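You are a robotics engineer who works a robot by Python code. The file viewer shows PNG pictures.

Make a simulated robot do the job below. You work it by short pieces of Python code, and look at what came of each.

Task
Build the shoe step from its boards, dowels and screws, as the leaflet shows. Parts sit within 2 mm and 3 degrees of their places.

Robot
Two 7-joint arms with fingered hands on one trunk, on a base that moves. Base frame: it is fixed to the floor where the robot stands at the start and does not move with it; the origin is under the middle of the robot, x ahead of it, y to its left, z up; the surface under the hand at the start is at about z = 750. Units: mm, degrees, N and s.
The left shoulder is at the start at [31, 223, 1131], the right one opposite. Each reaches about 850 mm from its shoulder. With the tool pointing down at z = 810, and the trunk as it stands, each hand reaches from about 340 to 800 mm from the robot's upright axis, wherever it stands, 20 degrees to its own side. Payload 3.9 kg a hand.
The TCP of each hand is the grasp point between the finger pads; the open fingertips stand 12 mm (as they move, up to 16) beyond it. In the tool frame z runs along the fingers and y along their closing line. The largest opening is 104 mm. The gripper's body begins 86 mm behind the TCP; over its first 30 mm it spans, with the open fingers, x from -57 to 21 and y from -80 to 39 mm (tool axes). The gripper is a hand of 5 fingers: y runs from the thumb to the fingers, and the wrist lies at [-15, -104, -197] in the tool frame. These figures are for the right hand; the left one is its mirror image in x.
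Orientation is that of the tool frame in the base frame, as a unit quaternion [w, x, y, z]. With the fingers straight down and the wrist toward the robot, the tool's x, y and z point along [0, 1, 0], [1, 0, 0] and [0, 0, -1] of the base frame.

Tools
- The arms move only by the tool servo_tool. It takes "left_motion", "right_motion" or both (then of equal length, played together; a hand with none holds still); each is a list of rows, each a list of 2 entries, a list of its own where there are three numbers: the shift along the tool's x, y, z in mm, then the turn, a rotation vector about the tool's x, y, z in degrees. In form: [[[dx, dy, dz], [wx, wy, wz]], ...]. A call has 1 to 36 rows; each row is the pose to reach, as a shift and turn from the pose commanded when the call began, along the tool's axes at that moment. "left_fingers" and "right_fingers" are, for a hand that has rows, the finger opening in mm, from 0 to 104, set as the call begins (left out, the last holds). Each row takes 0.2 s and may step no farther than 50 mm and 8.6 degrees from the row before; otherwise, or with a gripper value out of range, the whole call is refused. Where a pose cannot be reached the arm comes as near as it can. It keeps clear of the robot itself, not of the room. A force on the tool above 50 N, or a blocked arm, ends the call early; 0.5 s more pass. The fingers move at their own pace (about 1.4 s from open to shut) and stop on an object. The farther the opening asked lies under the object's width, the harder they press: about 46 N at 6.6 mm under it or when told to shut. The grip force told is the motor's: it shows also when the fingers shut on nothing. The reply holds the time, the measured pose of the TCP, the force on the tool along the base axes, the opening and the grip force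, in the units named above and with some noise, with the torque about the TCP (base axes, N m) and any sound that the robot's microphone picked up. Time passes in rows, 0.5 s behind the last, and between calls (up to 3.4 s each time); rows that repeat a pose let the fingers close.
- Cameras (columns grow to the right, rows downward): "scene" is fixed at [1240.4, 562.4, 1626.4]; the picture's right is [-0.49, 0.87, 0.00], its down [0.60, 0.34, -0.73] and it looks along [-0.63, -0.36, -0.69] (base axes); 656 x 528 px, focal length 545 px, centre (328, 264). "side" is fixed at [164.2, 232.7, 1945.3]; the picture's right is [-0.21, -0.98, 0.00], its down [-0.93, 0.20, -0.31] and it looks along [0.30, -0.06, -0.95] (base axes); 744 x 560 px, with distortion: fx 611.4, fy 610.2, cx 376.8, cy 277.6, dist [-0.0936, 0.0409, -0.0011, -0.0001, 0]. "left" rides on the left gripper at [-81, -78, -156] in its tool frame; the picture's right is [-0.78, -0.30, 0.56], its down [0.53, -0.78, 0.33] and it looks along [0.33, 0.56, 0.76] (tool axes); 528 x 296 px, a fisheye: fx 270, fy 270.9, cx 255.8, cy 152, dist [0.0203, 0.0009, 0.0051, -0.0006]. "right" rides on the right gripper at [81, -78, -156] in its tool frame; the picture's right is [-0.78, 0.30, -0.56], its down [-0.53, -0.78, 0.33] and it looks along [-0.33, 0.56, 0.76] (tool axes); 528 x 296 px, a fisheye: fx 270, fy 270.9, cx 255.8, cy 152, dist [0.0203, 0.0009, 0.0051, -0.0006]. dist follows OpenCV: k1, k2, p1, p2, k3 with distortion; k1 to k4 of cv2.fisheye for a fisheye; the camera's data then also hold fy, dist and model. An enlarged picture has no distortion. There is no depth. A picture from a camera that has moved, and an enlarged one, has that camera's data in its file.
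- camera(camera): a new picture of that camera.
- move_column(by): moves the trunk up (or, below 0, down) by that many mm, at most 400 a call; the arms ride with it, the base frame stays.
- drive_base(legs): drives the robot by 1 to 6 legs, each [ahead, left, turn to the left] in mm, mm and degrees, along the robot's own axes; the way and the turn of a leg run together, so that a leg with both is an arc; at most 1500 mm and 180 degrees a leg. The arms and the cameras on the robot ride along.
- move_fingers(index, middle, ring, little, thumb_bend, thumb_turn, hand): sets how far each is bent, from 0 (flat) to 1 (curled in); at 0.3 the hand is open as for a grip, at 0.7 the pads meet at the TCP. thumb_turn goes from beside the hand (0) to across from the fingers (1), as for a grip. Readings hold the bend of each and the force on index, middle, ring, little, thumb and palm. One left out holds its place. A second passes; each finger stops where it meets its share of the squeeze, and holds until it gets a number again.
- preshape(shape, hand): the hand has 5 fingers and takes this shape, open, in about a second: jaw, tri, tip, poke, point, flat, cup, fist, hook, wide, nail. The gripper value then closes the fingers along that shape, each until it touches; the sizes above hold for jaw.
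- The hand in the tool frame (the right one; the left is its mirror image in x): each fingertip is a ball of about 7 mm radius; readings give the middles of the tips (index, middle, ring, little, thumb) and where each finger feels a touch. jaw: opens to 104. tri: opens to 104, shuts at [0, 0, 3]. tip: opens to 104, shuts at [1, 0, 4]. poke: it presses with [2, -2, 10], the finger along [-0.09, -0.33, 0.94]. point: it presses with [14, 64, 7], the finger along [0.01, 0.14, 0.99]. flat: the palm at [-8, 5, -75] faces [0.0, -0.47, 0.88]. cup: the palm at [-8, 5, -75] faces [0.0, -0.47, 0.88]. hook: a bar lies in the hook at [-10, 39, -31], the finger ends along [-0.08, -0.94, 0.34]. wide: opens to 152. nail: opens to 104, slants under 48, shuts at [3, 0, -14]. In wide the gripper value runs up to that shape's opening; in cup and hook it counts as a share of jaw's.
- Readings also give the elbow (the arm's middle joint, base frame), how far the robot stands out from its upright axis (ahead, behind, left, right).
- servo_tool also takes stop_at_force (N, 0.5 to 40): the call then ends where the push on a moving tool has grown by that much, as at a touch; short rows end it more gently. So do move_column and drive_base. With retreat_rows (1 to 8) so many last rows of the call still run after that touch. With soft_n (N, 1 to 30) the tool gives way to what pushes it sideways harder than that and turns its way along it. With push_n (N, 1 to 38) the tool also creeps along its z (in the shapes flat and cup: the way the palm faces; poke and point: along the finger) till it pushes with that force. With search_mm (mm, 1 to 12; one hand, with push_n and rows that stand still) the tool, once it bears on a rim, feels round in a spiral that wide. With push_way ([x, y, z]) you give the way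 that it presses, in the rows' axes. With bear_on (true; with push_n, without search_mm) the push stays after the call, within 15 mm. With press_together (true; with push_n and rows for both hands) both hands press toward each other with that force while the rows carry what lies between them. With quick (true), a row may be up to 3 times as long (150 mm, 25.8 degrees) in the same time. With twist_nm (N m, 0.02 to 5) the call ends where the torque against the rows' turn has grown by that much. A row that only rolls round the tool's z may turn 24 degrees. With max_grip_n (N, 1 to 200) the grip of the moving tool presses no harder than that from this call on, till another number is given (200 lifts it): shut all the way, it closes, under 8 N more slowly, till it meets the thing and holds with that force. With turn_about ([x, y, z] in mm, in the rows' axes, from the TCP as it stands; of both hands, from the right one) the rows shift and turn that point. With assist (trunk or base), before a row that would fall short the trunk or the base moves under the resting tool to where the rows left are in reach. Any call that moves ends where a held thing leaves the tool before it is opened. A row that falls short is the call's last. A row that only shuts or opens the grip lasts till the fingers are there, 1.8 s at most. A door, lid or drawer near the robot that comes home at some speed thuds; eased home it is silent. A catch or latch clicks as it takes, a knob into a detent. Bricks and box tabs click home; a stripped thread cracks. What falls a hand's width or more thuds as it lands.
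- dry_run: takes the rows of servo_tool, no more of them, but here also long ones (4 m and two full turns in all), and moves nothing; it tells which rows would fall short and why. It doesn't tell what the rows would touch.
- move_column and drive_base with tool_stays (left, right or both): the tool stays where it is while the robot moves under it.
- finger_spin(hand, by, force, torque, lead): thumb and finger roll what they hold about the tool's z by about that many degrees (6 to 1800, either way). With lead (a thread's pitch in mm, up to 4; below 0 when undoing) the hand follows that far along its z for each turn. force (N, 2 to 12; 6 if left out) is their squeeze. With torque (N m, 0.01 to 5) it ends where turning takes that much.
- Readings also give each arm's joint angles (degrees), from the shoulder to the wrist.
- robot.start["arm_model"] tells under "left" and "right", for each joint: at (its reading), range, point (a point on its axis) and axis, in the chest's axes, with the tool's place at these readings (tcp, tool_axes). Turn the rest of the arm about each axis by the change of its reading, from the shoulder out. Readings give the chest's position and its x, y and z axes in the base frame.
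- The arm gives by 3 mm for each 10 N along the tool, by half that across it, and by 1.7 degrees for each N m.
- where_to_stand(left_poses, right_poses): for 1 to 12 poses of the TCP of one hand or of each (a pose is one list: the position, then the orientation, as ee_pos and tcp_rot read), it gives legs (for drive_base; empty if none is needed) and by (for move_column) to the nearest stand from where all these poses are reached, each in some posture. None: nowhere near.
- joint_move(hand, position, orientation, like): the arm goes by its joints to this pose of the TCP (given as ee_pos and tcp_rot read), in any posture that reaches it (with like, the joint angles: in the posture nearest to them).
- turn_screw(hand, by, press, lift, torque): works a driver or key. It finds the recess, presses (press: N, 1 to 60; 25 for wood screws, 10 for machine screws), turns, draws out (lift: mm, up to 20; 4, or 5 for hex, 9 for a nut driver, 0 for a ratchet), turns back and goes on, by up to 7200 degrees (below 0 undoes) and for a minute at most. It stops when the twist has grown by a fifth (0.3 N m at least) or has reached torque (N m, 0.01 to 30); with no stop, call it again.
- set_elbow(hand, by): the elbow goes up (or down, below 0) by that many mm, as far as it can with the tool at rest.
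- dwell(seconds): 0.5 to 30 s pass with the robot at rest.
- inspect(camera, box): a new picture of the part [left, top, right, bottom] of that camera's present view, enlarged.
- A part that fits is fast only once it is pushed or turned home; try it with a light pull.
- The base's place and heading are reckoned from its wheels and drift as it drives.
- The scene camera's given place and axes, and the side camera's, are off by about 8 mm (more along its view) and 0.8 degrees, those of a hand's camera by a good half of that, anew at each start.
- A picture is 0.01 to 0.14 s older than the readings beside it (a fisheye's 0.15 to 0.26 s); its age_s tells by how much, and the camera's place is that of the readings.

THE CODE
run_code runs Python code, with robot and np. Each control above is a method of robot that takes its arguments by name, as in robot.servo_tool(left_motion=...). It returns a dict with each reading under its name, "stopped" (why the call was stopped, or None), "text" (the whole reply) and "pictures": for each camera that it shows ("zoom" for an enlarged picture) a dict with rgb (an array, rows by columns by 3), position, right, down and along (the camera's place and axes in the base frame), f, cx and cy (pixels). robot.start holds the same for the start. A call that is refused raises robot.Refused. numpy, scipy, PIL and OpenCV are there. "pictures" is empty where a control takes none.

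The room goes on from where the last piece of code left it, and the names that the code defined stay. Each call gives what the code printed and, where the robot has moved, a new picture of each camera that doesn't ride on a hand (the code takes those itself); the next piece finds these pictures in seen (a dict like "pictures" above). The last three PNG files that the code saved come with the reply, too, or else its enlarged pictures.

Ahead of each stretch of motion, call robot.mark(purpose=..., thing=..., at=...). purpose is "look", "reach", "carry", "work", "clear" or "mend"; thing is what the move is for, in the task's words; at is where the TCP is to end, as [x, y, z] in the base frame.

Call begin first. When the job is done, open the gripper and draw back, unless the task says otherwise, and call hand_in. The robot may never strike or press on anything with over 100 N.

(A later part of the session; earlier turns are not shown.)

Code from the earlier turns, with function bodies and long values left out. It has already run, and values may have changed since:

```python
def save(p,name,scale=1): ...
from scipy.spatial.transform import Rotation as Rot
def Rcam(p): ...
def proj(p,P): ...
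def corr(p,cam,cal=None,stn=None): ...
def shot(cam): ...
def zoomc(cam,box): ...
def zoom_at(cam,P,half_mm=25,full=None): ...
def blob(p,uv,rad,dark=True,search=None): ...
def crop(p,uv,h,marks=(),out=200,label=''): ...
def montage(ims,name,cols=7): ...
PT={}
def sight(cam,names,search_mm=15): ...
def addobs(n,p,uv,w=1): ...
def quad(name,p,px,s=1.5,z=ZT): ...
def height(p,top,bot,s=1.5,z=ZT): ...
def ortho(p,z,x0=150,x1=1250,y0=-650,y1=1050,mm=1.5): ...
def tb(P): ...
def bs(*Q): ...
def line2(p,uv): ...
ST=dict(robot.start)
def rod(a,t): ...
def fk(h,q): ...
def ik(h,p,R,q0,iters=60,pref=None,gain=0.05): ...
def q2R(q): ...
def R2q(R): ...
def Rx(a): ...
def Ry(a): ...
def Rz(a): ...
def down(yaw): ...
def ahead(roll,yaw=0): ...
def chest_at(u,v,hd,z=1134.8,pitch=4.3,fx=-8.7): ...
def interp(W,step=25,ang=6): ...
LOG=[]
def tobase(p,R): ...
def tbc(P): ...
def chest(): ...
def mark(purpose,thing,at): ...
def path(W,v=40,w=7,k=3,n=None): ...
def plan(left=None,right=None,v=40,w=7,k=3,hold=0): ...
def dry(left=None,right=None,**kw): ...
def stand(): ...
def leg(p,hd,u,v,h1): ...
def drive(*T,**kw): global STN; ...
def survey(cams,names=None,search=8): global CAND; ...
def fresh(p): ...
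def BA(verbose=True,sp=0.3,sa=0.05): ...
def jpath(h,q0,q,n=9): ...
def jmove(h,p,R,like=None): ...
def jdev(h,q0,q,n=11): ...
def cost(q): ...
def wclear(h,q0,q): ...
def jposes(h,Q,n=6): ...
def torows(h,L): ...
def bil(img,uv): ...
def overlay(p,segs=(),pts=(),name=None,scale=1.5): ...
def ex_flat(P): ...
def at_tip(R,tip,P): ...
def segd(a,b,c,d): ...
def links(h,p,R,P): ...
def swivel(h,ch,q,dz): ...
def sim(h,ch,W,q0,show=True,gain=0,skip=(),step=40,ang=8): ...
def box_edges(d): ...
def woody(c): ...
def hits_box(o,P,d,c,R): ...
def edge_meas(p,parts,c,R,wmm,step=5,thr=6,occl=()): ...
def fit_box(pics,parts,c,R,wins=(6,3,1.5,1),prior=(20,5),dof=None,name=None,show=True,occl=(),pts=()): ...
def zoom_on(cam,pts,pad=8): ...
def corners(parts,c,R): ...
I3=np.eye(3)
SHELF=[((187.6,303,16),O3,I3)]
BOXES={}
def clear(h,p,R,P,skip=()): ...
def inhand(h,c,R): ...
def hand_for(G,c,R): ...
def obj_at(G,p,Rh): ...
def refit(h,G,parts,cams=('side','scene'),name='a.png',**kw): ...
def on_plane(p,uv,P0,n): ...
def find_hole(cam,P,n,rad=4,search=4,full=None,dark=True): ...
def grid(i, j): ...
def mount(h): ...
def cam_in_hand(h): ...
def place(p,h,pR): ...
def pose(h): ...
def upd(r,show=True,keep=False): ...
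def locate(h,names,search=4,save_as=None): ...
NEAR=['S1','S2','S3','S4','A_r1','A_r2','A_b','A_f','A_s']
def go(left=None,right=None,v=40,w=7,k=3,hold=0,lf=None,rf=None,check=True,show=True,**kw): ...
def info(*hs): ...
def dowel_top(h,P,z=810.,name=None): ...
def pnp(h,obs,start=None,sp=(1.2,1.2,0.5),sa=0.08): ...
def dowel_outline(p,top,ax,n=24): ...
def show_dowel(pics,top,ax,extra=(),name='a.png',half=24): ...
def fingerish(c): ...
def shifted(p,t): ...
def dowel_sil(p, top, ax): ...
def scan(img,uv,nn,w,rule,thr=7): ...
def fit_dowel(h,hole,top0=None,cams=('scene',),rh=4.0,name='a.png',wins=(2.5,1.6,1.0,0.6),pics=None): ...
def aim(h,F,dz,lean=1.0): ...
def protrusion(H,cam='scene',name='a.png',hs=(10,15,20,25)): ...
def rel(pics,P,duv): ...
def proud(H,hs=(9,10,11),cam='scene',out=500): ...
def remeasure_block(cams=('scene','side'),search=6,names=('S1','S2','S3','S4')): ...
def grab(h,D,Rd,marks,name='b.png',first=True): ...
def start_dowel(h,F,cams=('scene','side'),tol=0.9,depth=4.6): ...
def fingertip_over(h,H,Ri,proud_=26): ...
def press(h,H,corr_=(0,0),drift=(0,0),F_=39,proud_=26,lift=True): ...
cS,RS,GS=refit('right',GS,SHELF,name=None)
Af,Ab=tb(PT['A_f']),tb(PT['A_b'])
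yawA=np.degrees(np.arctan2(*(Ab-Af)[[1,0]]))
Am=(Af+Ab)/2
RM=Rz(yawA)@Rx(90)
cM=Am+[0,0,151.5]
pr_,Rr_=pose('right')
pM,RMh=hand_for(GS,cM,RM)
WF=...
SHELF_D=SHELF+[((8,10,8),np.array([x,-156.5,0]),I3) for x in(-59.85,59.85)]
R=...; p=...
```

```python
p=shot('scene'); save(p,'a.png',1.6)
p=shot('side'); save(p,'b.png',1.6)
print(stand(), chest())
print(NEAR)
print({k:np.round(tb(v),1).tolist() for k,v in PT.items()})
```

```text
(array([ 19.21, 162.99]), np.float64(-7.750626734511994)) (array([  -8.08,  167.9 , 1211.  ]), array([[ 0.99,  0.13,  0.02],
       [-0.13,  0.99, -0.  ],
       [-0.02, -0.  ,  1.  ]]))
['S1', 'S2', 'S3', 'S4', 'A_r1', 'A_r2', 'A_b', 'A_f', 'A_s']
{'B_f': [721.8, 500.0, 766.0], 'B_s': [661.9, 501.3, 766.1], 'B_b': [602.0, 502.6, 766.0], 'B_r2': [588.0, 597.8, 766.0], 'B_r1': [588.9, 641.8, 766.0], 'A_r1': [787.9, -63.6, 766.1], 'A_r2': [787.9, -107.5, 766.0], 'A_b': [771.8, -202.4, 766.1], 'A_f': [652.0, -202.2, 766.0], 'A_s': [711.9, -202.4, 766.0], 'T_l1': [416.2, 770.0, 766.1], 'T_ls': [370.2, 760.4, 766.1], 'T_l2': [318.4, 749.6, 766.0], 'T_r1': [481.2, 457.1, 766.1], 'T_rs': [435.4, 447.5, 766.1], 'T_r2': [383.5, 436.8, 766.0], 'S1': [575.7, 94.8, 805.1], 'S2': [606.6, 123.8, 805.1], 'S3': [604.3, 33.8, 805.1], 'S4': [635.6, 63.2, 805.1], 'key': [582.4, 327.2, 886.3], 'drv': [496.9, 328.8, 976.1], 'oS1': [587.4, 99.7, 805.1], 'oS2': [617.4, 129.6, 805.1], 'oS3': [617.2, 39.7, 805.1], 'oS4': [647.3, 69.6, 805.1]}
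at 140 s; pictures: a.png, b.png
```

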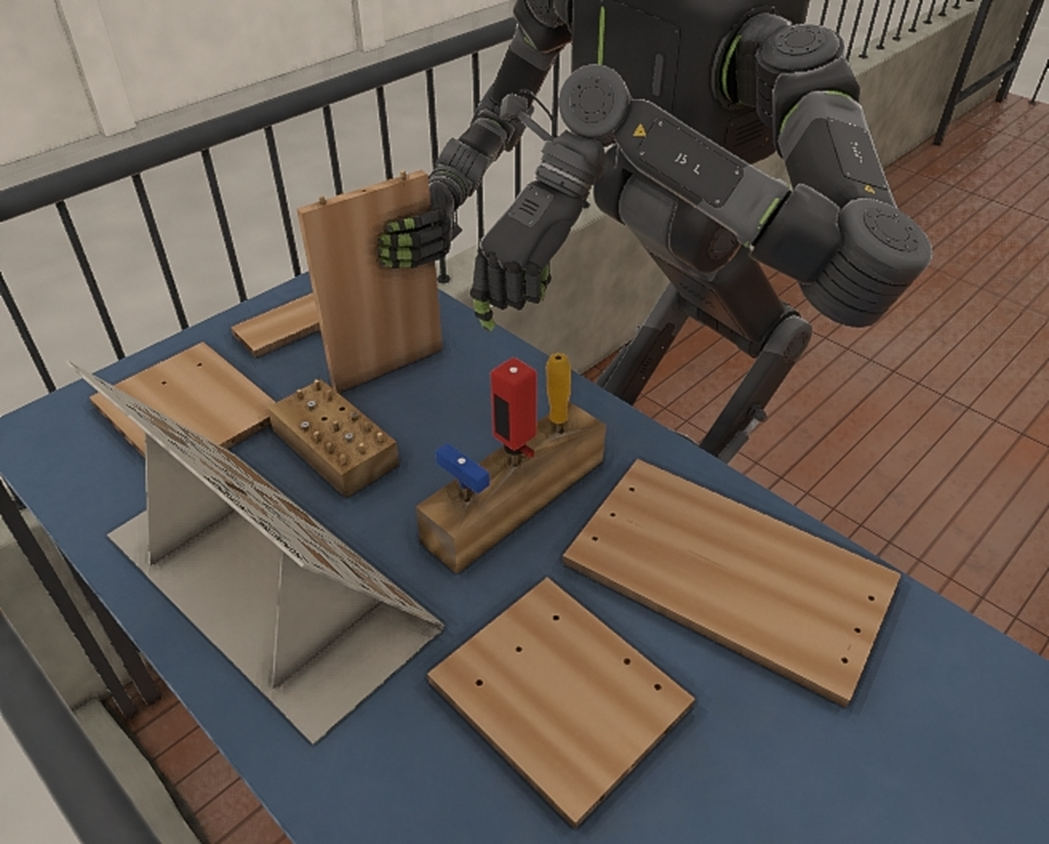

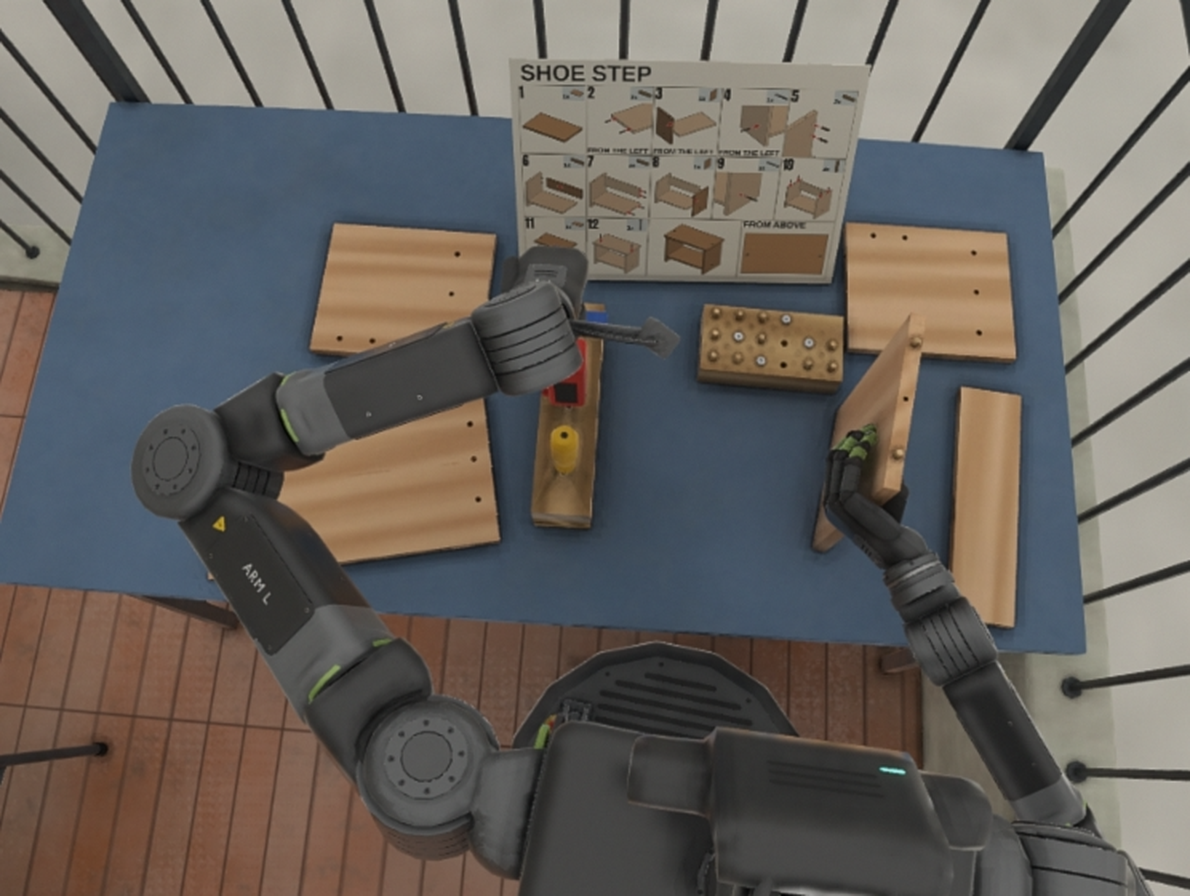

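```python
print(LOG[-1])
q0=np.array(ST['right_joint angles'])
ch=chest()
W=[pose('right')]+WF+[(pM,RMh)]
q,log=sim('right',ch,W,q0)
for dz,du in [(-40,0),(-70,0),(0,40),(-40,40),(-70,40)]:
    ch2=(ch[0]+[du,0,dz],ch[1]); print(dz,du); q,log=sim('right',ch2,W,q0,show=False); print(q.round(0),log[-1][3][[3,5]].round(0),min(l[5] for l in log),max(l[6] for l in log))
```

```text
time_s: 140.4
left_ee_pos: [560.8, 173.0, 1062.0]
left_tcp_rot: [-0.001, 0.799, 0.601, -0.001]
left_wrist_force: [0.1, -0.5, -0.6]
left_mean force: [0.03, 0.14, -0.06]
left_moment: [-0.01, 0.01, 0.04]
left_finger_gap: 58.0
left_grasp_force: 0.2
left_shape: tip
left_bend: [0.47, 0.93, 0.95, 0.96, 0.49, 1.0]
left_finger forces: [0.1, 0.1, 0.0, 0.0, 0.0, 0.0]
left_fingertips: [[0.4, 37.4, 3.8], [7.5, -3.7, -47.5], [25.2, -7.6, -55.2], [36.1, -8.9, -62.6], [0.0, -37.7, 3.0]]
left_joint angles: [73.5, 54.3, -58.8, 124.2, 55.1, -96.8, 66.4]
left_elbow: [450.1, 500.9, 1157.1]
right_ee_pos: [408.1, -125.1, 956.4]
right_tcp_rot: [0.677, 0.11, 0.699, -0.202]
right_wrist_force: [-0.5, -0.4, 1.4]
right_mean force: [-0.47, 0.17, 0.31]
right_moment: [-0.11, 0.14, 0.02]
right_finger_gap: 2.6
right_grasp_force: 46.1
right_shape: jaw
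right_bend: [0.68, 0.7, 0.7, 0.71, 0.64, 1.0]
right_finger forces: [24.9, 11.8, 6.6, 0.1, 43.9, 0.6]
right_fingertips: [[6.3, 9.6, 4.7], [-12.5, 6.8, 4.0], [-26.8, 5.1, 1.3], [-42.6, 4.4, -12.7], [1.4, -15.5, 2.7]]
right_touch: [[7.0, 6.8, 4.9], [-11.2, 2.9, 4.2], [-26.6, 0.9, 1.2], -, [0.8, -10.5, 2.9]]
right_joint angles: [-5.5, 35.2, -28.6, 128.8, 1.9, -19.2, -71.3]
right_elbow: [-99.9, -221.8, 936.3]
right joints allow a turn about the tool's z of: [120.0, -150.0]
trunk travel left (down, up): [-324.0, 67.0]
robot x, y, heading: [62.7, 146.7, -24.1]
stands out: [504.0, 353.0, 553.0, 480.0]
chest position: [37.8, 158.9, 1211.0]
chest axes: [[0.9158, -0.4012, -0.0178], [0.4013, 0.916, -0.0001], [0.0164, -0.007, 0.9998]]
  [424.  -4. 986.] [ -3  37 -28 133   4 -25 -70] err 0.0 elbow [ -25. -244.  941.] clear (79, 'elbow', 'handrail')
  [ 440.  -30. 1000.] [ -8  30 -20 120  18  11 -54] err 0.0 elbow [ -47. -212.  924.] clear (83, 'elbow', 'handrail')
  [ 490. -100.  985.] [  0  21 -20  98  40  40 -26] err 0.0 elbow [  -3. -169.  901.] clear (75, 'wrist', 'table')
  [ 590. -175.  950.] [ 15   7 -11  78  66  39  -2] err 0.0 elbow [  90. -105.  898.] clear (63, 'wrist', 'table')
  [ 670. -199.  912.] [30  0 -7 55 76 37 11] err 0.0 elbow [176. -82. 934.] clear (71, 'wrist', 'table')
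  [ 695. -204.  892.] [ 39   1 -12  37  71  42  25] err 0.0 elbow [214. -91. 963.] clear (55, 'wrist', 'table')
  [ 695. -204.  864.] [ 44   1 -17  21  66  47  37] err 0.0 elbow [237. -89. 984.] clear (27, 'wrist', 'table')
-40 0
[37.  0. -8. 41. 70. 39. 21.] [[ 209.  -86.  918.]
 [ 499. -101.  833.]] (27, 'wrist', 'table') 1.6852104355530768e-08
-70 0
[35. -2. -1. 50. 70. 33. 11.] [[ 201.  -72.  881.]
 [ 499. -101.  833.]] (27, 'wrist', 'table') 3.343701250173311
0 40
[ 30.   2. -11.  46.  70.  41.  24.] [[ 213.  -92.  933.]
 [ 499. -101.  833.]] (27, 'wrist', 'table') 5.403659468245554e-09
-40 40
[27.  0. -5. 58. 74. 35. 11.] [[ 201.  -81.  885.]
 [ 499. -101.  833.]] (27, 'wrist', 'table') 18.490011019016055
-70 40
[ 28.   7. -17.  65.  95.  42.   1.] [[ 198. -117.  858.]
 [ 499. -101.  833.]] (27, 'wrist', 'table') 39.08054465076685
at 140 s; pictures: none, as the robot has not moved
```

```python
WF2=[(WF[0][0],WF[0][1]),(WF[1][0],WF[1][1]),(WF[2][0]+[0,0,5],WF[2][1]),(WF[3][0]+[0,0,20],WF[3][1]),(WF[4][0]+[0,0,35],WF[4][1]),(WF[5][0]+[0,0,40],WF[5][1])]
lo=[]
for p,R in path([pose('right')]+WF2,22,6.5,3):
    c,Rr=obj_at(GS,p,R); X=corners(SHELF_D,c,Rr); lo.append((X[:,2].min().round(0),X[:,1].min().round(0),X[:,1].max().round(0)))
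print([tuple(map(int,l)) for l in lo])
mark('carry','shelf board',pM)
go(right=WF2,v=22,w=6.5,hold=0)
r=upd(robot.move_column(by=-40)); info()
```

```text
Traceback (most recent call last):
  File "code88", line 1, in <module>
    WF2=[(WF[0][0],WF[0][1]),(WF[1][0],WF[1][1]),(WF[2][0]+[0,0,5],WF[2][1]),(WF[3][0]+[0,0,20],WF[3][1]),(WF[4][0]+[0,0,35],WF[4][1]),(WF[5][0]+[0,0,40],WF[5][1])]
                                                  ~~~~~~~~^~~~~~~~
TypeError: can only concatenate tuple (not "list") to tuple
at 140 s; pictures: none, as the robot has not moved
```

```python
WF2=[(np.array(w[0],float)+[0,0,dz],w[1]) for w,dz in zip(WF,[0,0,5,20,35,40])]
lo=[]
for p,R in path([pose('right')]+WF2,22,6.5,3):
    c,Rr=obj_at(GS,p,R); X=corners(SHELF_D,c,Rr); lo.append((X[:,2].min().round(0),X[:,1].min().round(0),X[:,1].max().round(0)))
print([tuple(map(int,l)) for l in lo])
assert min(l[0] for l in lo[3:])>775 and min(l[1] for l in lo)>-370
mark('carry','shelf board',pM)
go(right=WF2,v=22,w=6.5,hold=0)
r=upd(robot.move_column(by=-40)); info()
```

```text
[(758, -35, 19), (768, -38, 23), (779, -45, 32), (785, -57, 48), (792, -70, 65), (801, -83, 82), (812, -95, 97), (826, -107, 111), (841, -119, 122), (856, -132, 131), (872, -146, 135), (889, -159, 138), (908, -171, 138), (928, -181, 136), (949, -191, 132), (970, -199, 125), (973, -206, 116), (961, -212, 106), (949, -218, 93), (936, -222, 77), (924, -225, 59), (912, -227, 39), (901, -228, 16), (890, -228, -8), (881, -226, -34), (873, -225, -60), (865, -222, -87), (856, -218, -115), (849, -213, -143), (842, -209, -168), (834, -208, -185), (828, -209, -193), (824, -210, -194)]
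t=147.6  {'right_touch': [[5.7, 3.0, 4.1], [-10.2, 0.7, 3.2], [-25.6, -0.2, -1.3], [-41.0, -3.3, -14.9], [0.1, -14.2, 2.1]]}
right p [ 695.2 -204.4  931.8] read-p [ 1.4 -1.5 -3.2] dR [ 0.2 -0.   0.1] F [-0.5 -0.5 -6.9] M [-0.04  0.14  0.02] gap 2.1 grip 45.8 ff [24.7, 9.4, 4.4, 0.5, 39.0, 0.4] q [36, 4, -14, 50, 84, 40, 10] elb [ 204. -102.  953.]
t=148.7  {'right_touch': [[5.8, 3.6, 3.8], [-9.1, 0.9, 2.6], [-25.8, -1.5, -0.1], [-41.7, -4.0, -14.5], [0.4, -13.5, 1.9]]}
left p [ 491.5  324.4 1020.7] read-p [0. 0. 0.] dR [0. 0. 0.] F [ 0.3 -0.8 -0.1] M [ 0.04 -0.01 -0.03] gap 58.0 grip 0.1 ff [0.0, 0.0, 0.0, 0.0, 0.1, 0.0] q [61, 47, -41, 126, 49, -107, 60] elb [ 305.  586. 1058.]
right p [ 696.7 -204.5  889.2] read-p [0. 0. 0.] dR [0. 0. 0.] F [-0.1 -0.2 -5.9] M [-0.03  0.14  0.02] gap 2.1 grip 46.0 ff [25.1, 9.2, 4.9, 0.3, 39.5, 0.4] q [35, -6, 6, 53, 63, 30, 12] elb [203. -55. 902.]
at 149 s; pictures: scene, side
```

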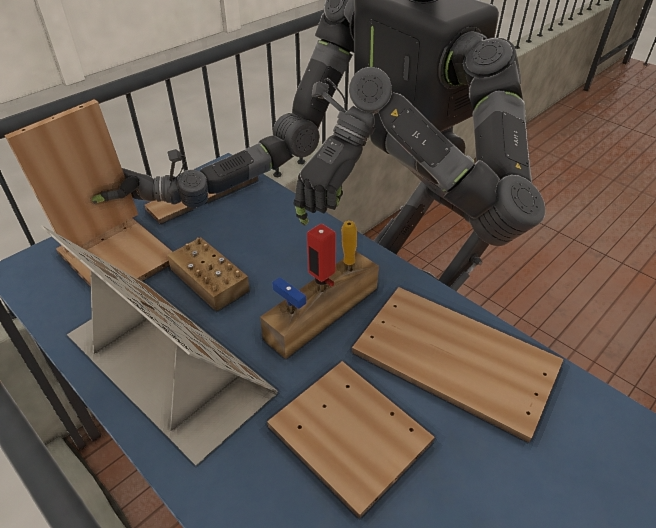

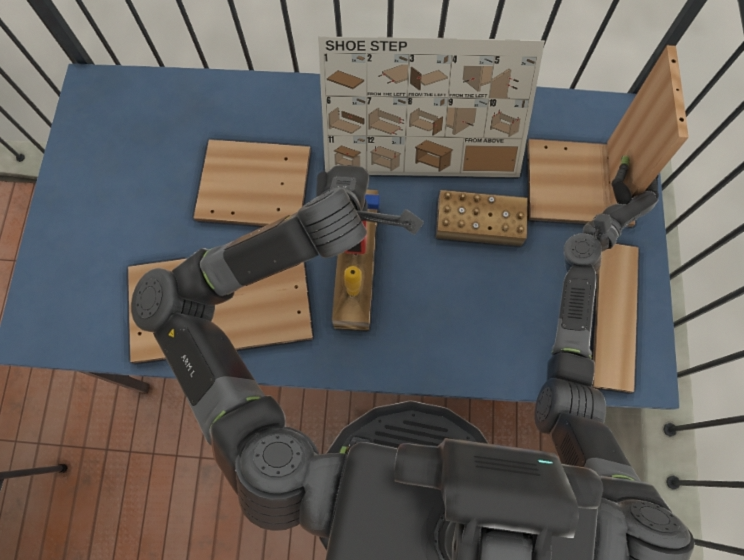

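```python
c,R,G2=refit('right',GS,SHELF_D,cams=('side','scene','right'),name='a.png')
Af,Ab=tb(PT['A_f']),tb(PT['A_b'])
ims=[]
for cam in ('scene','side','right'):
    q=zoom_on(cam,[Af+[-20,-20,0],Af+[-20,20,0],Ab+[20,20,0],Ab+[20,-20,40],Af+[-20,0,40]])
    im=overlay(q,[],[Af,Ab,c+R@[-59.85,-161.5,0],c+R@[59.85,-161.5,0]],scale=1)
    cv=np.zeros((600,760,3),np.uint8); cv[:im.shape[0],:im.shape[1]]=im[:600,:760]; ims.append(cv)
montage(ims,'b.png',2)
print(c+R@[-59.85,-161.5,0]-Af,c+R@[59.85,-161.5,0]-Ab)
```

```text
fit c [ 714.85 -199.69  940.73] axes [[0.9986, -0.0165, -0.0508], [0.0509, 0.0069, 0.9987], [-0.0161, -0.9998, 0.0077]] n/med [(239, 0.1), (276, 0.12), (133, 0.91)]
in hand [51.8  2.9 17.9] moved [-1.6 -3.   1.1] turned [-0.5  -2.65 -0.44]
[-5.15  2.43 16.45] [-5.4   0.6  10.34]
at 149 s; pictures: a.png, b.png
```

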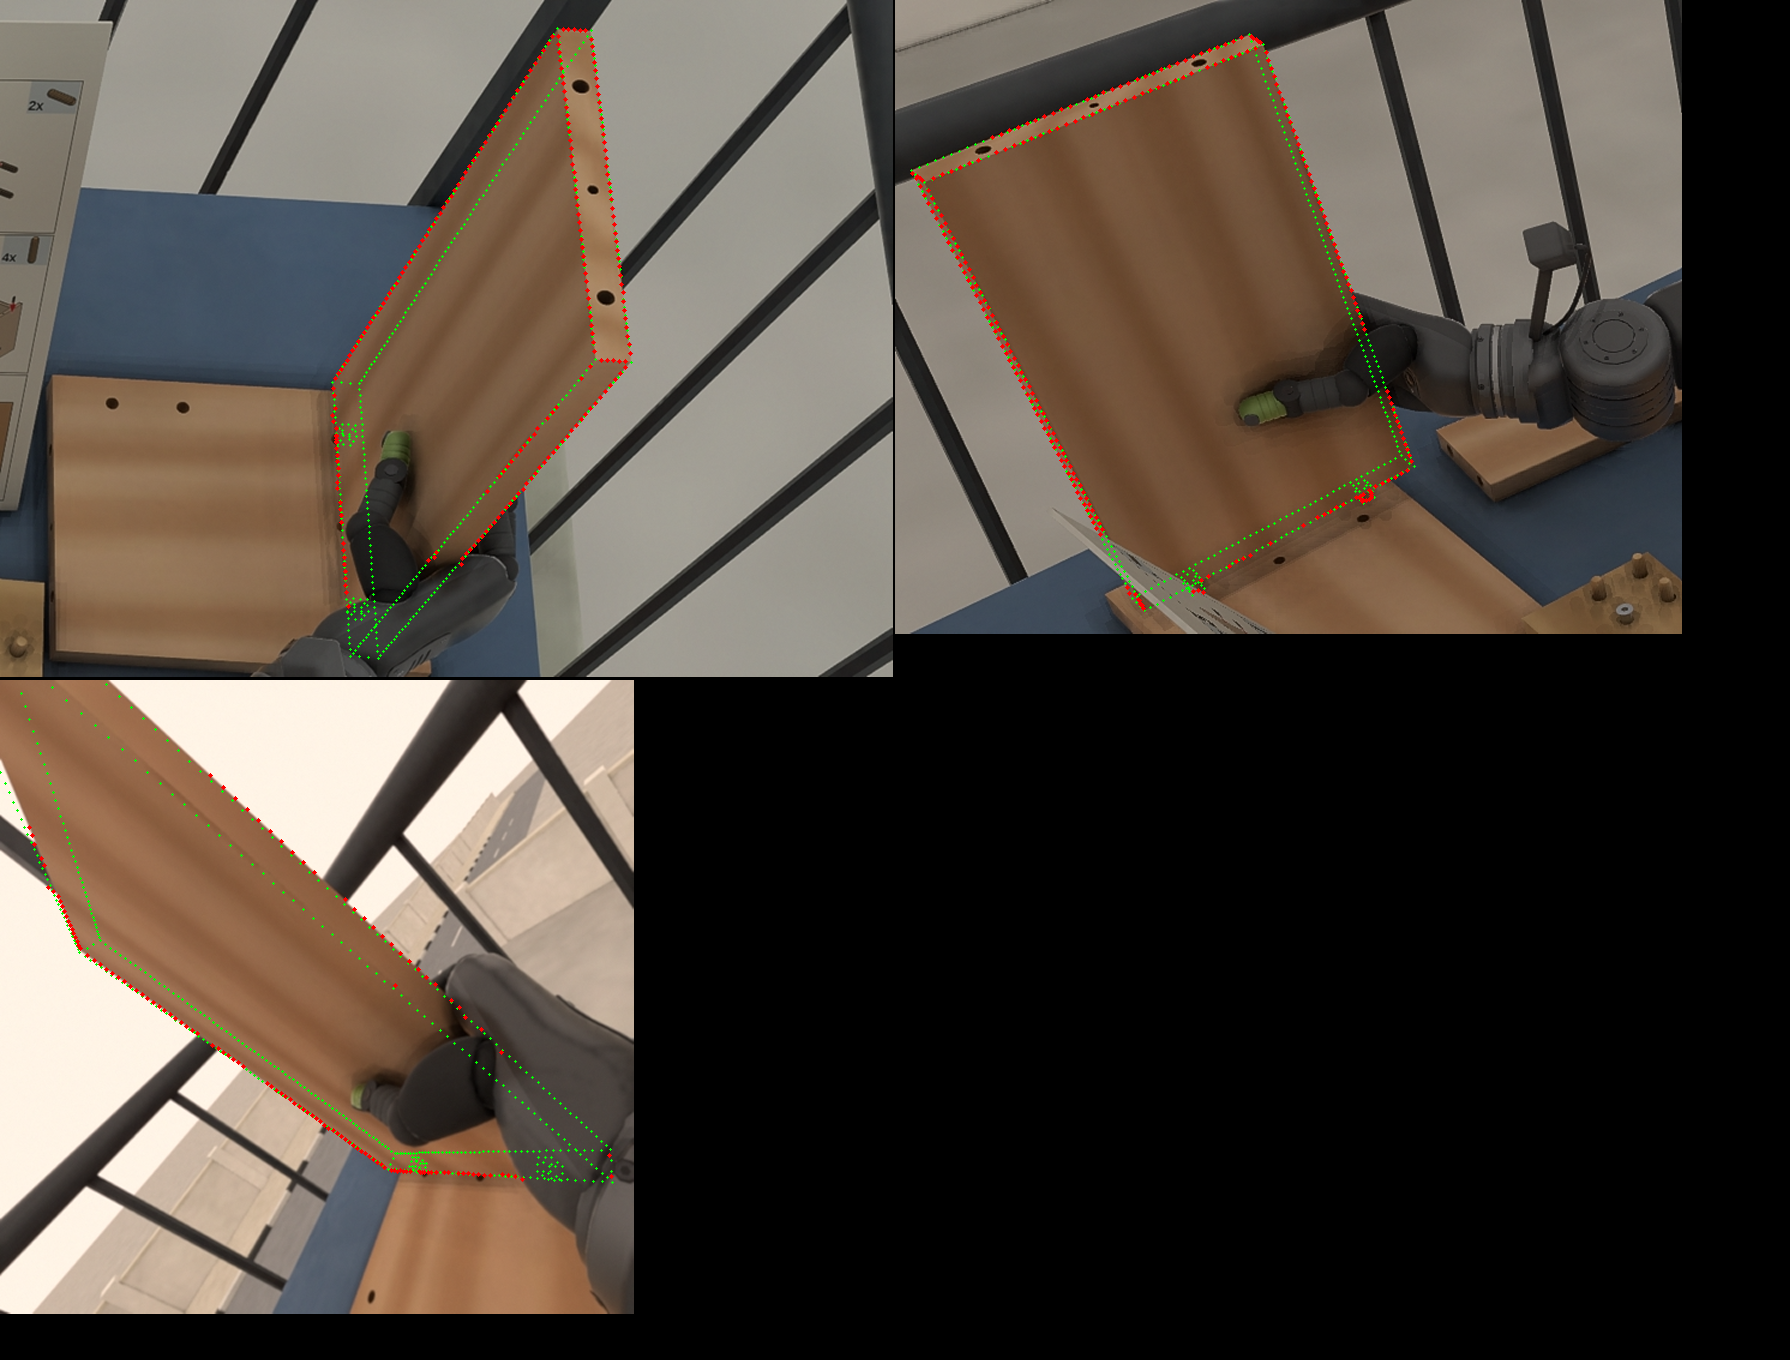

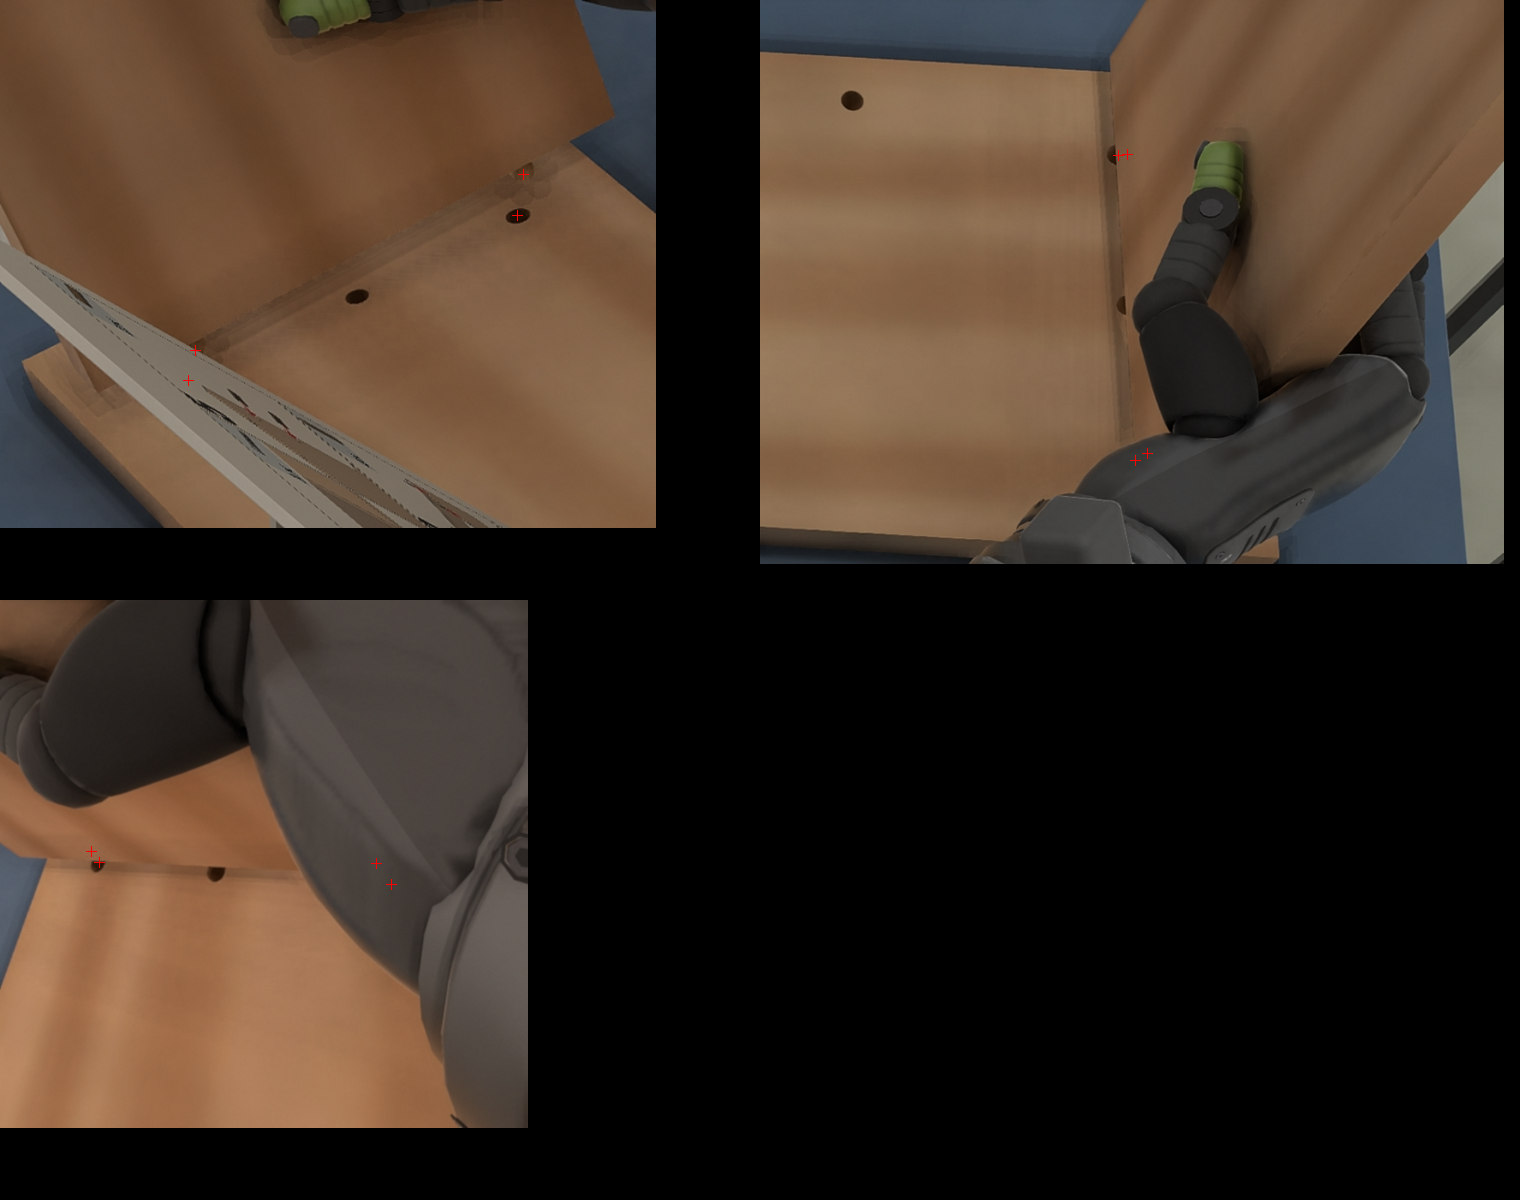

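```python
c,R,GS=refit('right',G2,SHELF_D,cams=('side','scene'),name=None,wins=(3,1.5,1))
ex=(Ab-Af)/np.linalg.norm(Ab-Af); ex[2]=0; RM=np.array([ex,[0,0,1],np.cross(ex,[0,0,1])]).T; cM=(Af+Ab)/2+[0,0,151.5]; cM[2]=917.5
def shelf_err(c,R): print('dowel ends to holes',(c+R@[-59.85,-161.5,0]-Af).round(2),(c+R@[59.85,-161.5,0]-Ab).round(2),'tilt',np.degrees(Rot.from_matrix(R@RM.T).as_rotvec()).round(2))
shelf_err(c,R)
go(right=[hand_for(GS,cM+[0,0,13],RM)],v=4,w=1.2,k=2,hold=2)
c,R,GS=refit('right',GS,SHELF_D,cams=('side','scene'),name='a.png',wins=(4,2,1.2,1)); shelf_err(c,R)
```

```text
fit c [ 714.87 -199.65  940.85] axes [[0.9986, -0.0165, -0.0509], [0.051, 0.0074, 0.9987], [-0.0161, -0.9998, 0.0082]] n/med [(236, 0.1), (270, 0.1)]
in hand [51.9  2.9 17.9] moved [ 0.1 -0.   0. ] turned [-0.   -0.   -0.03]
dowel ends to holes [-5.15  2.39 16.57] [-5.4   0.55 10.45] tilt [-0.44  2.92 -0.87]
t=150.8  {'left_mean force': [-0.09, -0.27, -0.39], 'right_mean force': [-0.34, -0.19, -6.35], 'right_touch': [[6.3, 2.0, 4.3], [-9.9, 0.8, 3.5], [-26.7, -2.6, -0.4], None, [0.3, -13.2, 1.8]]}
right p [ 696.4 -207.   878. ] read-p [-1.2  0.9 -1.6] dR [ 0.2  0.1 -0.1] F [ 0.5  0.4 -5.9] M [-0.04  0.06 -0.04] gap 2.1 grip 46.3 ff [25.4, 9.1, 4.7, 0.1, 39.4, 0.3] q [36, -1, -2, 48, 65, 35, 21] elb [203. -80. 905.]
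fit c [ 710.28 -201.85  929.38] axes [[1.0, -0.0057, -0.0017], [0.0017, -0.0039, 1.0], [-0.0057, -1.0, -0.0039]] n/med [(262, 0.09), (279, 0.16)]
in hand [50.9  2.3 16.2] moved [-1.  -0.6 -1.7] turned [-0.25 -0.13  0.21]
dowel ends to holes [-1.85  1.36  1.94] [-1.93  0.81  1.71] tilt [ 0.22  0.1  -0.26]
at 151 s; pictures: scene, side, a.png
```

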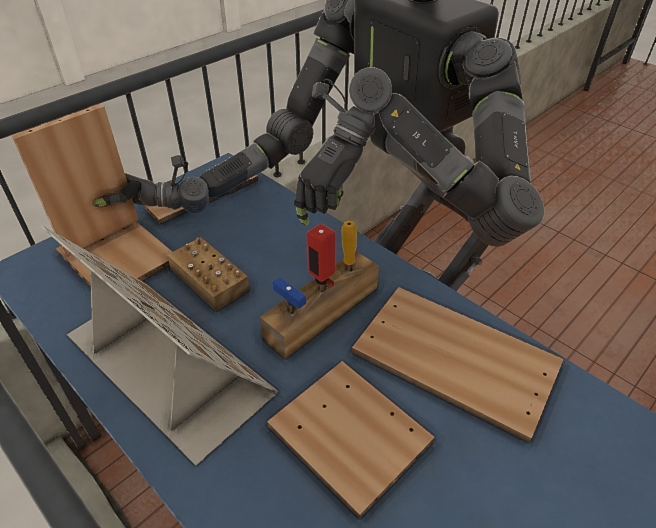

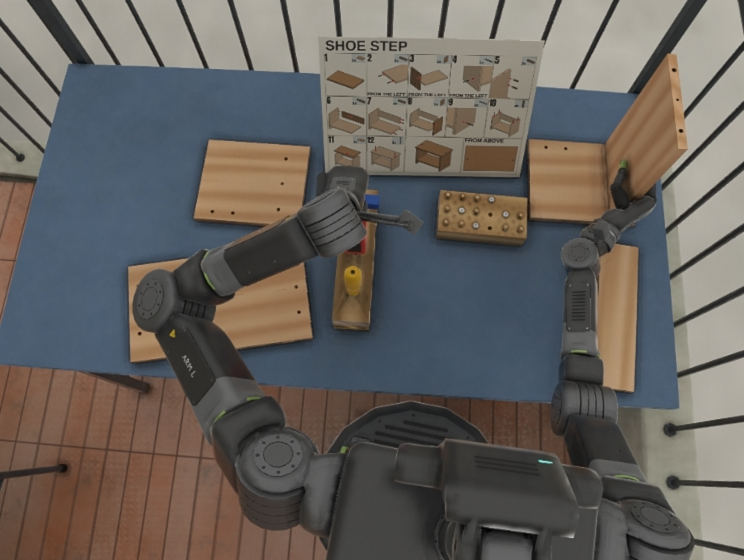

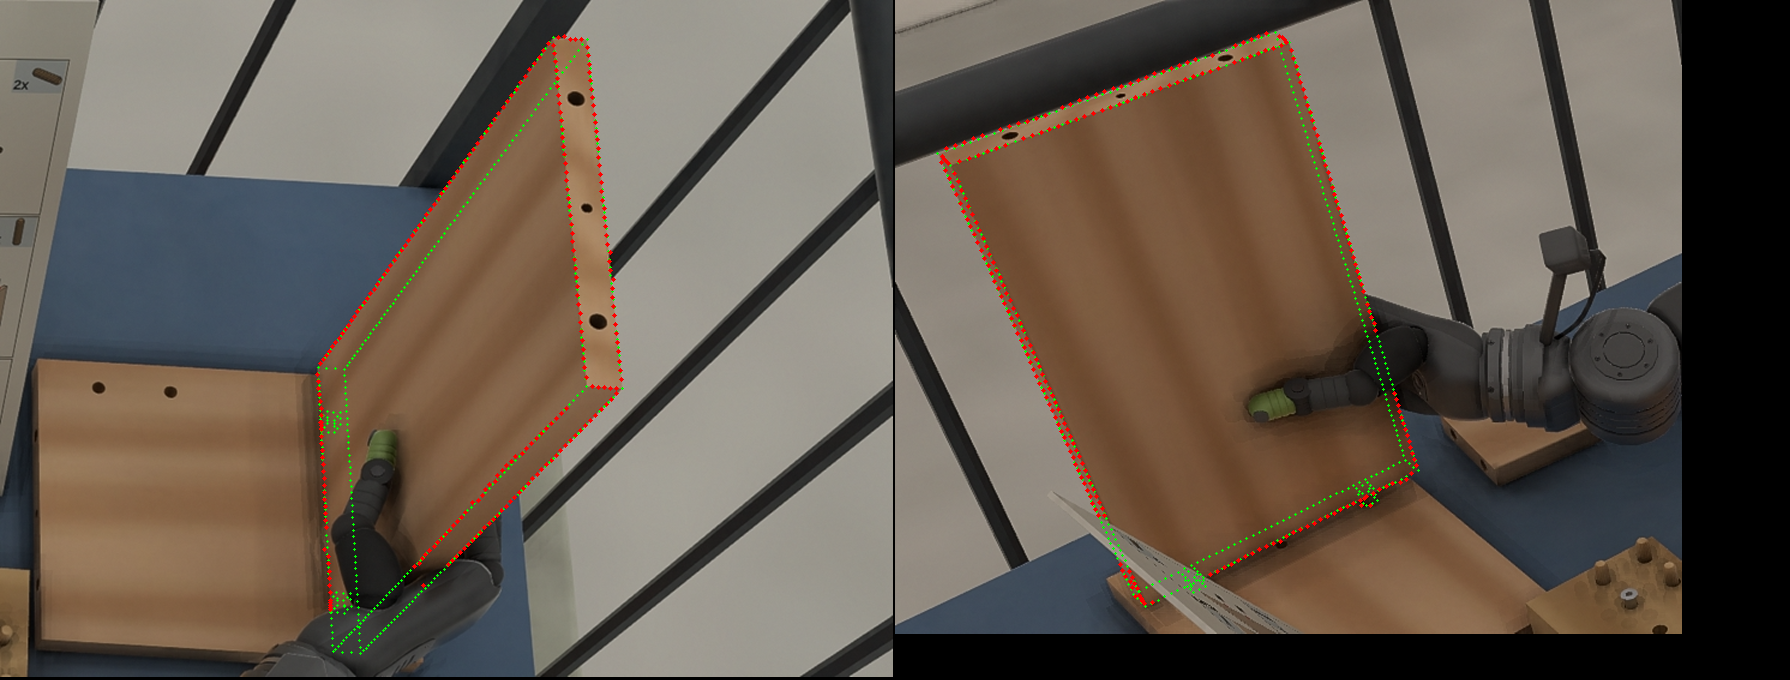

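```python
def near_view(c,R,name='b.png'):
    ims=[]
    q=zoom_at('scene',bs(Af+[0,0,4]),20); k=q['f']/((bs(Af)-q['position'])@Rcam(q))[2]; uv=proj(q,bs(Af+[0,0,4]))[0]
    th=np.linspace(0,2*np.pi,16,endpoint=False); ring=np.c_[np.cos(th),np.sin(th),0*th]
    ims.append(crop(q,uv,22*k,[],600,'scene'))
    ims.append(crop(q,uv,22*k,[(u,(0,255,0)) for u in proj(q,bs(Af+4*ring))]+[(u,(255,0,0)) for u in proj(q,bs(c+R@[-59.85,-161.5,0]+2.8*ring))],600,'scene'))
    montage(ims,name,2)
near_view(c,R,'a.png')
go(right=[hand_for(GS,cM+[0,0,11.7],RM),hand_for(GS,cM+[0,0,11.5],RM)],v=1.5,w=0.5,k=1,hold=2)
c,R,GS=refit('right',GS,SHELF_D,cams=('side','scene'),name=None,wins=(3,1.5,1)); shelf_err(c,R); near_view(c,R,'b.png')
e=(c+R@[0,-161.5,0]-(Af+Ab)/2)
if np.linalg.norm(e[:2])<1.0:
    mark('work','shelf board onto the left side',pM)
    go(right=[hand_for(GS,cM+[0,0,10],RM),hand_for(GS,cM+[0,0,1],RM)],v=2,k=1,stop_at_force=8)
    c,R,GS=refit('right',GS,SHELF_D,cams=('side','scene'),name=None,wins=(4,2,1.2,1)); shelf_err(c,R); near_view(c,R,'c.png')
```

```text
t=151.7  {'left_mean force': [-0.3, 0.38, 0.0], 'right_mean force': [0.21, -0.47, -6.23], 'right_touch': [[5.6, 2.4, 3.7], [-10.1, 1.2, 3.1], [-26.7, -1.9, -0.7], None, [0.2, -14.7, 2.1]]}
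right p [ 698.2 -207.7  877.6] read-p [-1.9  0.8  0.3] dR [0.  0.  0.2] F [-1.1 -0.2 -5.9] M [-0.04  0.09  0.  ] gap 2.1 grip 46.1 ff [25.5, 9.1, 4.6, 0.2, 39.5, 0.4] q [36, 0, -3, 48, 64, 35, 22] elb [204. -82. 905.]
fit c [ 711.95 -202.45  929.48] axes [[1.0, 0.004, -0.0], [-0.0, 0.004, 1.0], [0.004, -1.0, 0.004]] n/med [(243, 0.09), (288, 0.14)]
in hand [51.4  2.5 16.3] moved [0.4 0.2 0.1] turned [ 0.3   0.04 -0.21]
dowel ends to holes [ 0.09 -1.09  1.94] [ 0.01 -0.47  1.91] tilt [-0.23  0.    0.3 ]
t=153.7 STOPPED: stopped in row 6 (right hand): the force on the tool changed by as much as was asked; the commanded pose now lies on the row's line, as far along as the tool got {'right_touch': [[5.6, 2.1, 4.1], [-7.0, 1.2, 3.3], [-26.4, -1.4, -0.6], None, [0.6, -14.0, 1.7]], 'stopped in row 6 (right hand)': "the force on the tool changed by as much as was asked; the commanded pose now lies on the row's line, as far along as the tool got"}
right p [ 698.5 -208.4  869.8] read-p [-1.9  0.8  0.3] dR [0.  0.  0.2] F [-0.1  0.9 -1.3] M [-0.02  0.07  0.06] gap 2.6 grip 45.8 ff [26.1, 9.7, 3.9, 0.1, 40.8, 0.5] q [37, 0, -4, 45, 64, 37, 24] elb [208. -86. 908.]
fit c [ 711.72 -203.01  924.35] axes [[1.0, -0.002, 0.0017], [-0.0017, -0.0035, 1.0], [-0.002, -1.0, -0.0035]] n/med [(256, 0.1), (289, 0.11)]
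in hand [54.   2.4 16.1] moved [ 2.6 -0.1 -0.2] turned [ 0.38 -0.11  0.15]
dowel ends to holes [ 0.14 -0.1  -3.29] [ 0.06 -0.2  -3.11] tilt [ 0.2  -0.1  -0.05]
at 154 s; pictures: scene, side, a.png, b.png, c.png
```

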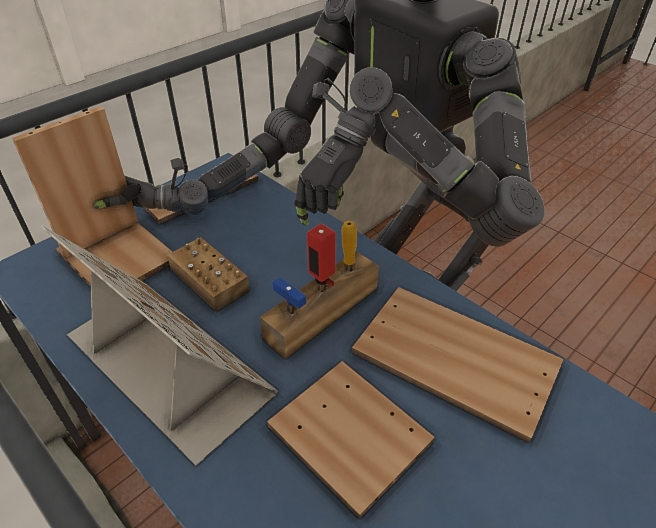

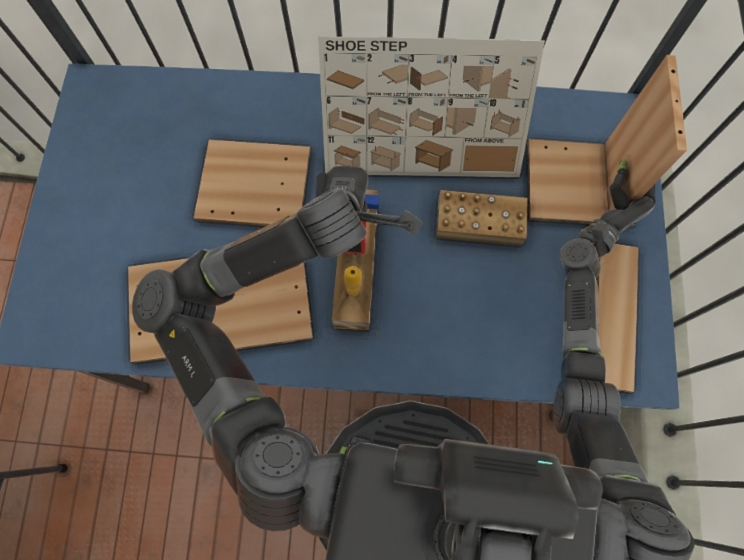

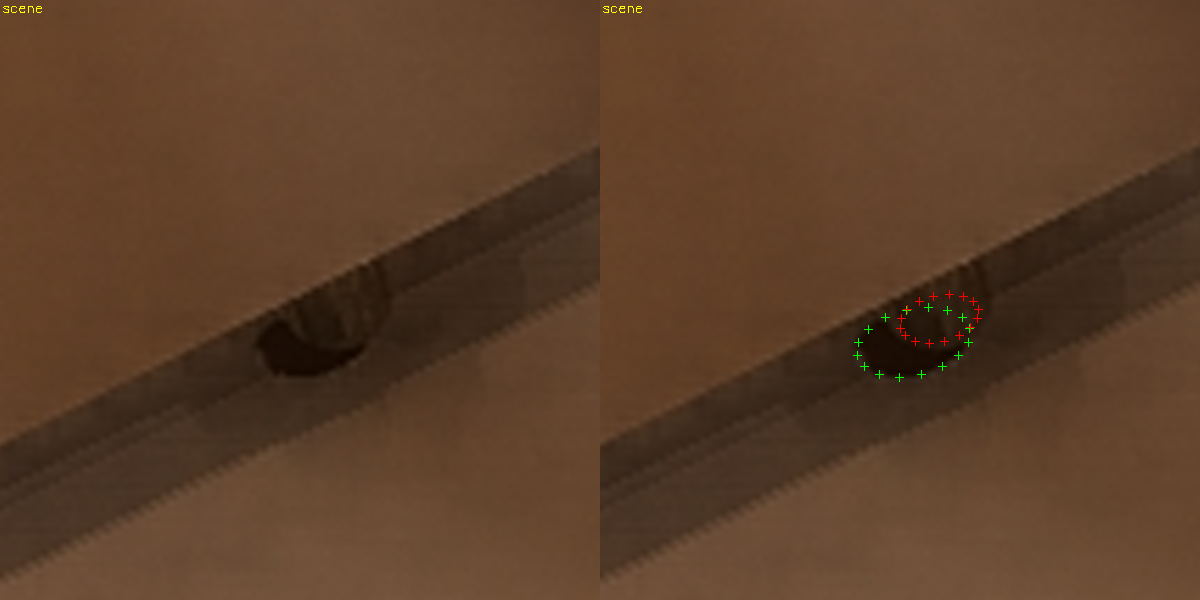

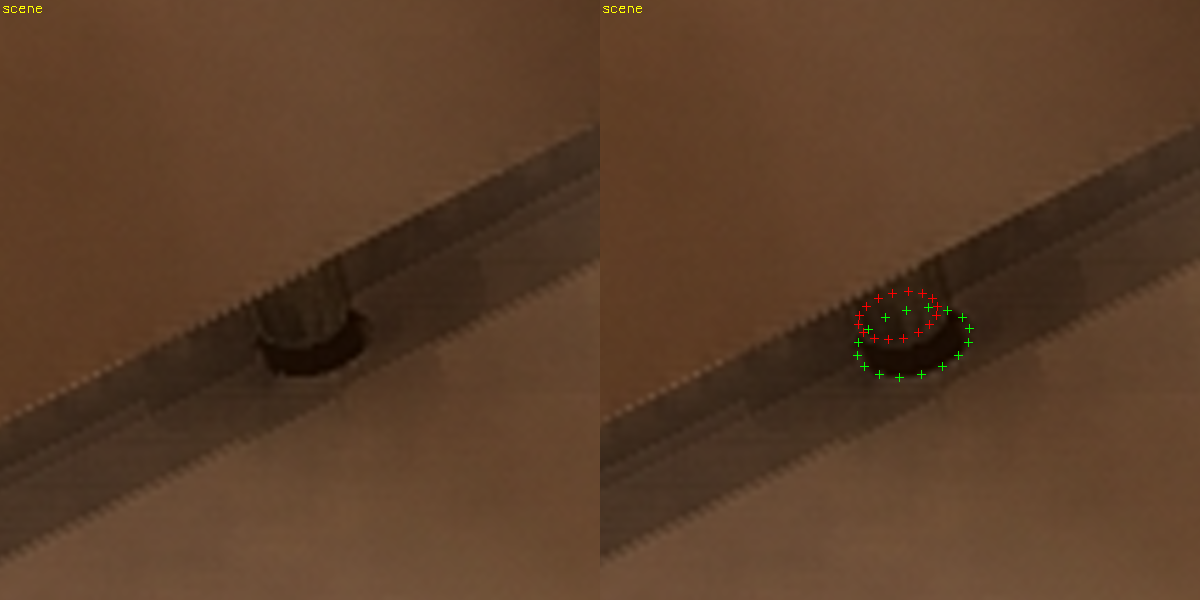

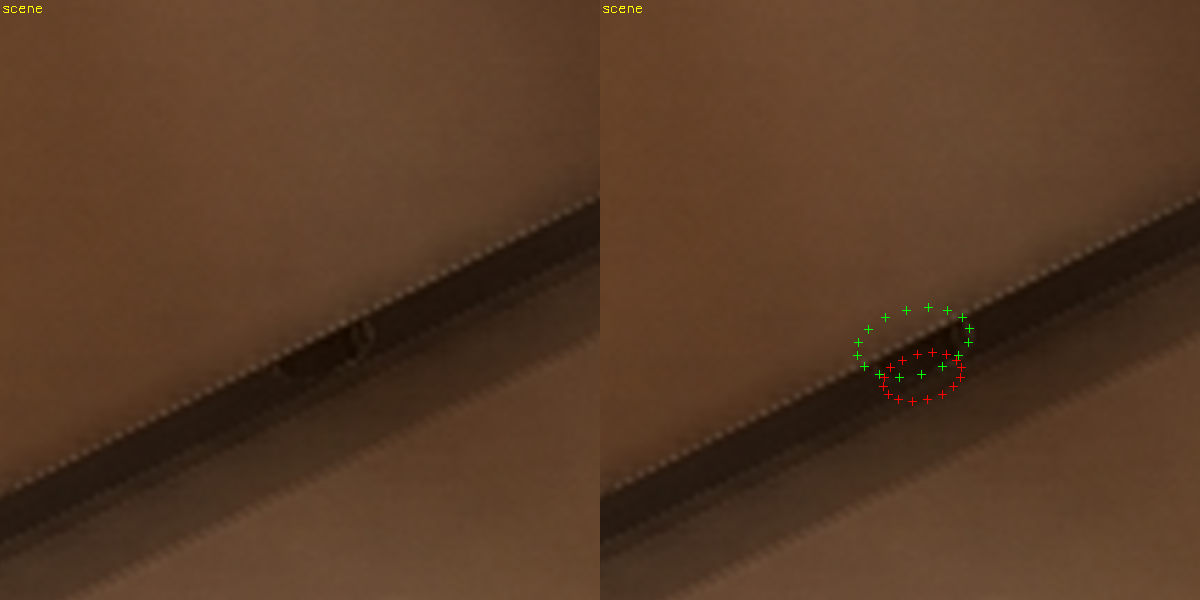

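```python
p,Rh=pose('right')
go(right=[(p+[0,0,-14],Rh)],v=2,k=1,hold=2)
c,R,GS=refit('right',GS,SHELF_D,cams=('side','scene'),name=None,wins=(8,4,2,1.2,1)); shelf_err(c,R)
```

```text
t=155.7  {'left_mean force': [-0.24, -0.08, 0.18], 'right_mean force': [-1.15, 0.32, 12.68], 'right_touch': [[6.7, 4.2, 4.0], [-12.0, 0.8, 3.4], [-26.6, -1.0, 0.1], [-40.5, -2.9, -13.9], [2.9, -13.2, 1.7]]}
right p [ 698.5 -208.4  855.8] read-p [-1.8  0.3 10.9] dR [-0.3 -0.6  0.2] F [-1.9 -0.2 12. ] M [-0.11  0.14  0.03] gap 0.9 grip 46.0 ff [27.0, 8.8, 4.3, 0.2, 40.4, 1.5] q [38, 0, -6, 41, 62, 39, 28] elb [213. -84. 912.]
fit c [ 711.85 -202.55  922.17] axes [[1.0, -0.002, 0.0013], [-0.0013, -0.0011, 1.0], [-0.002, -1.0, -0.0011]] n/med [(250, 0.09), (288, 0.1)]
in hand [65.8  3.6 16.8] moved [11.7  1.2  0.7] turned [ 0.01 -0.02 -0.14]
dowel ends to holes [ 0.2  -0.03 -5.44] [ 0.13 -0.12 -5.32] tilt [ 0.06 -0.07 -0.04]
at 156 s; pictures: scene, side, 775_zoom.png, 777_zoom.png
```

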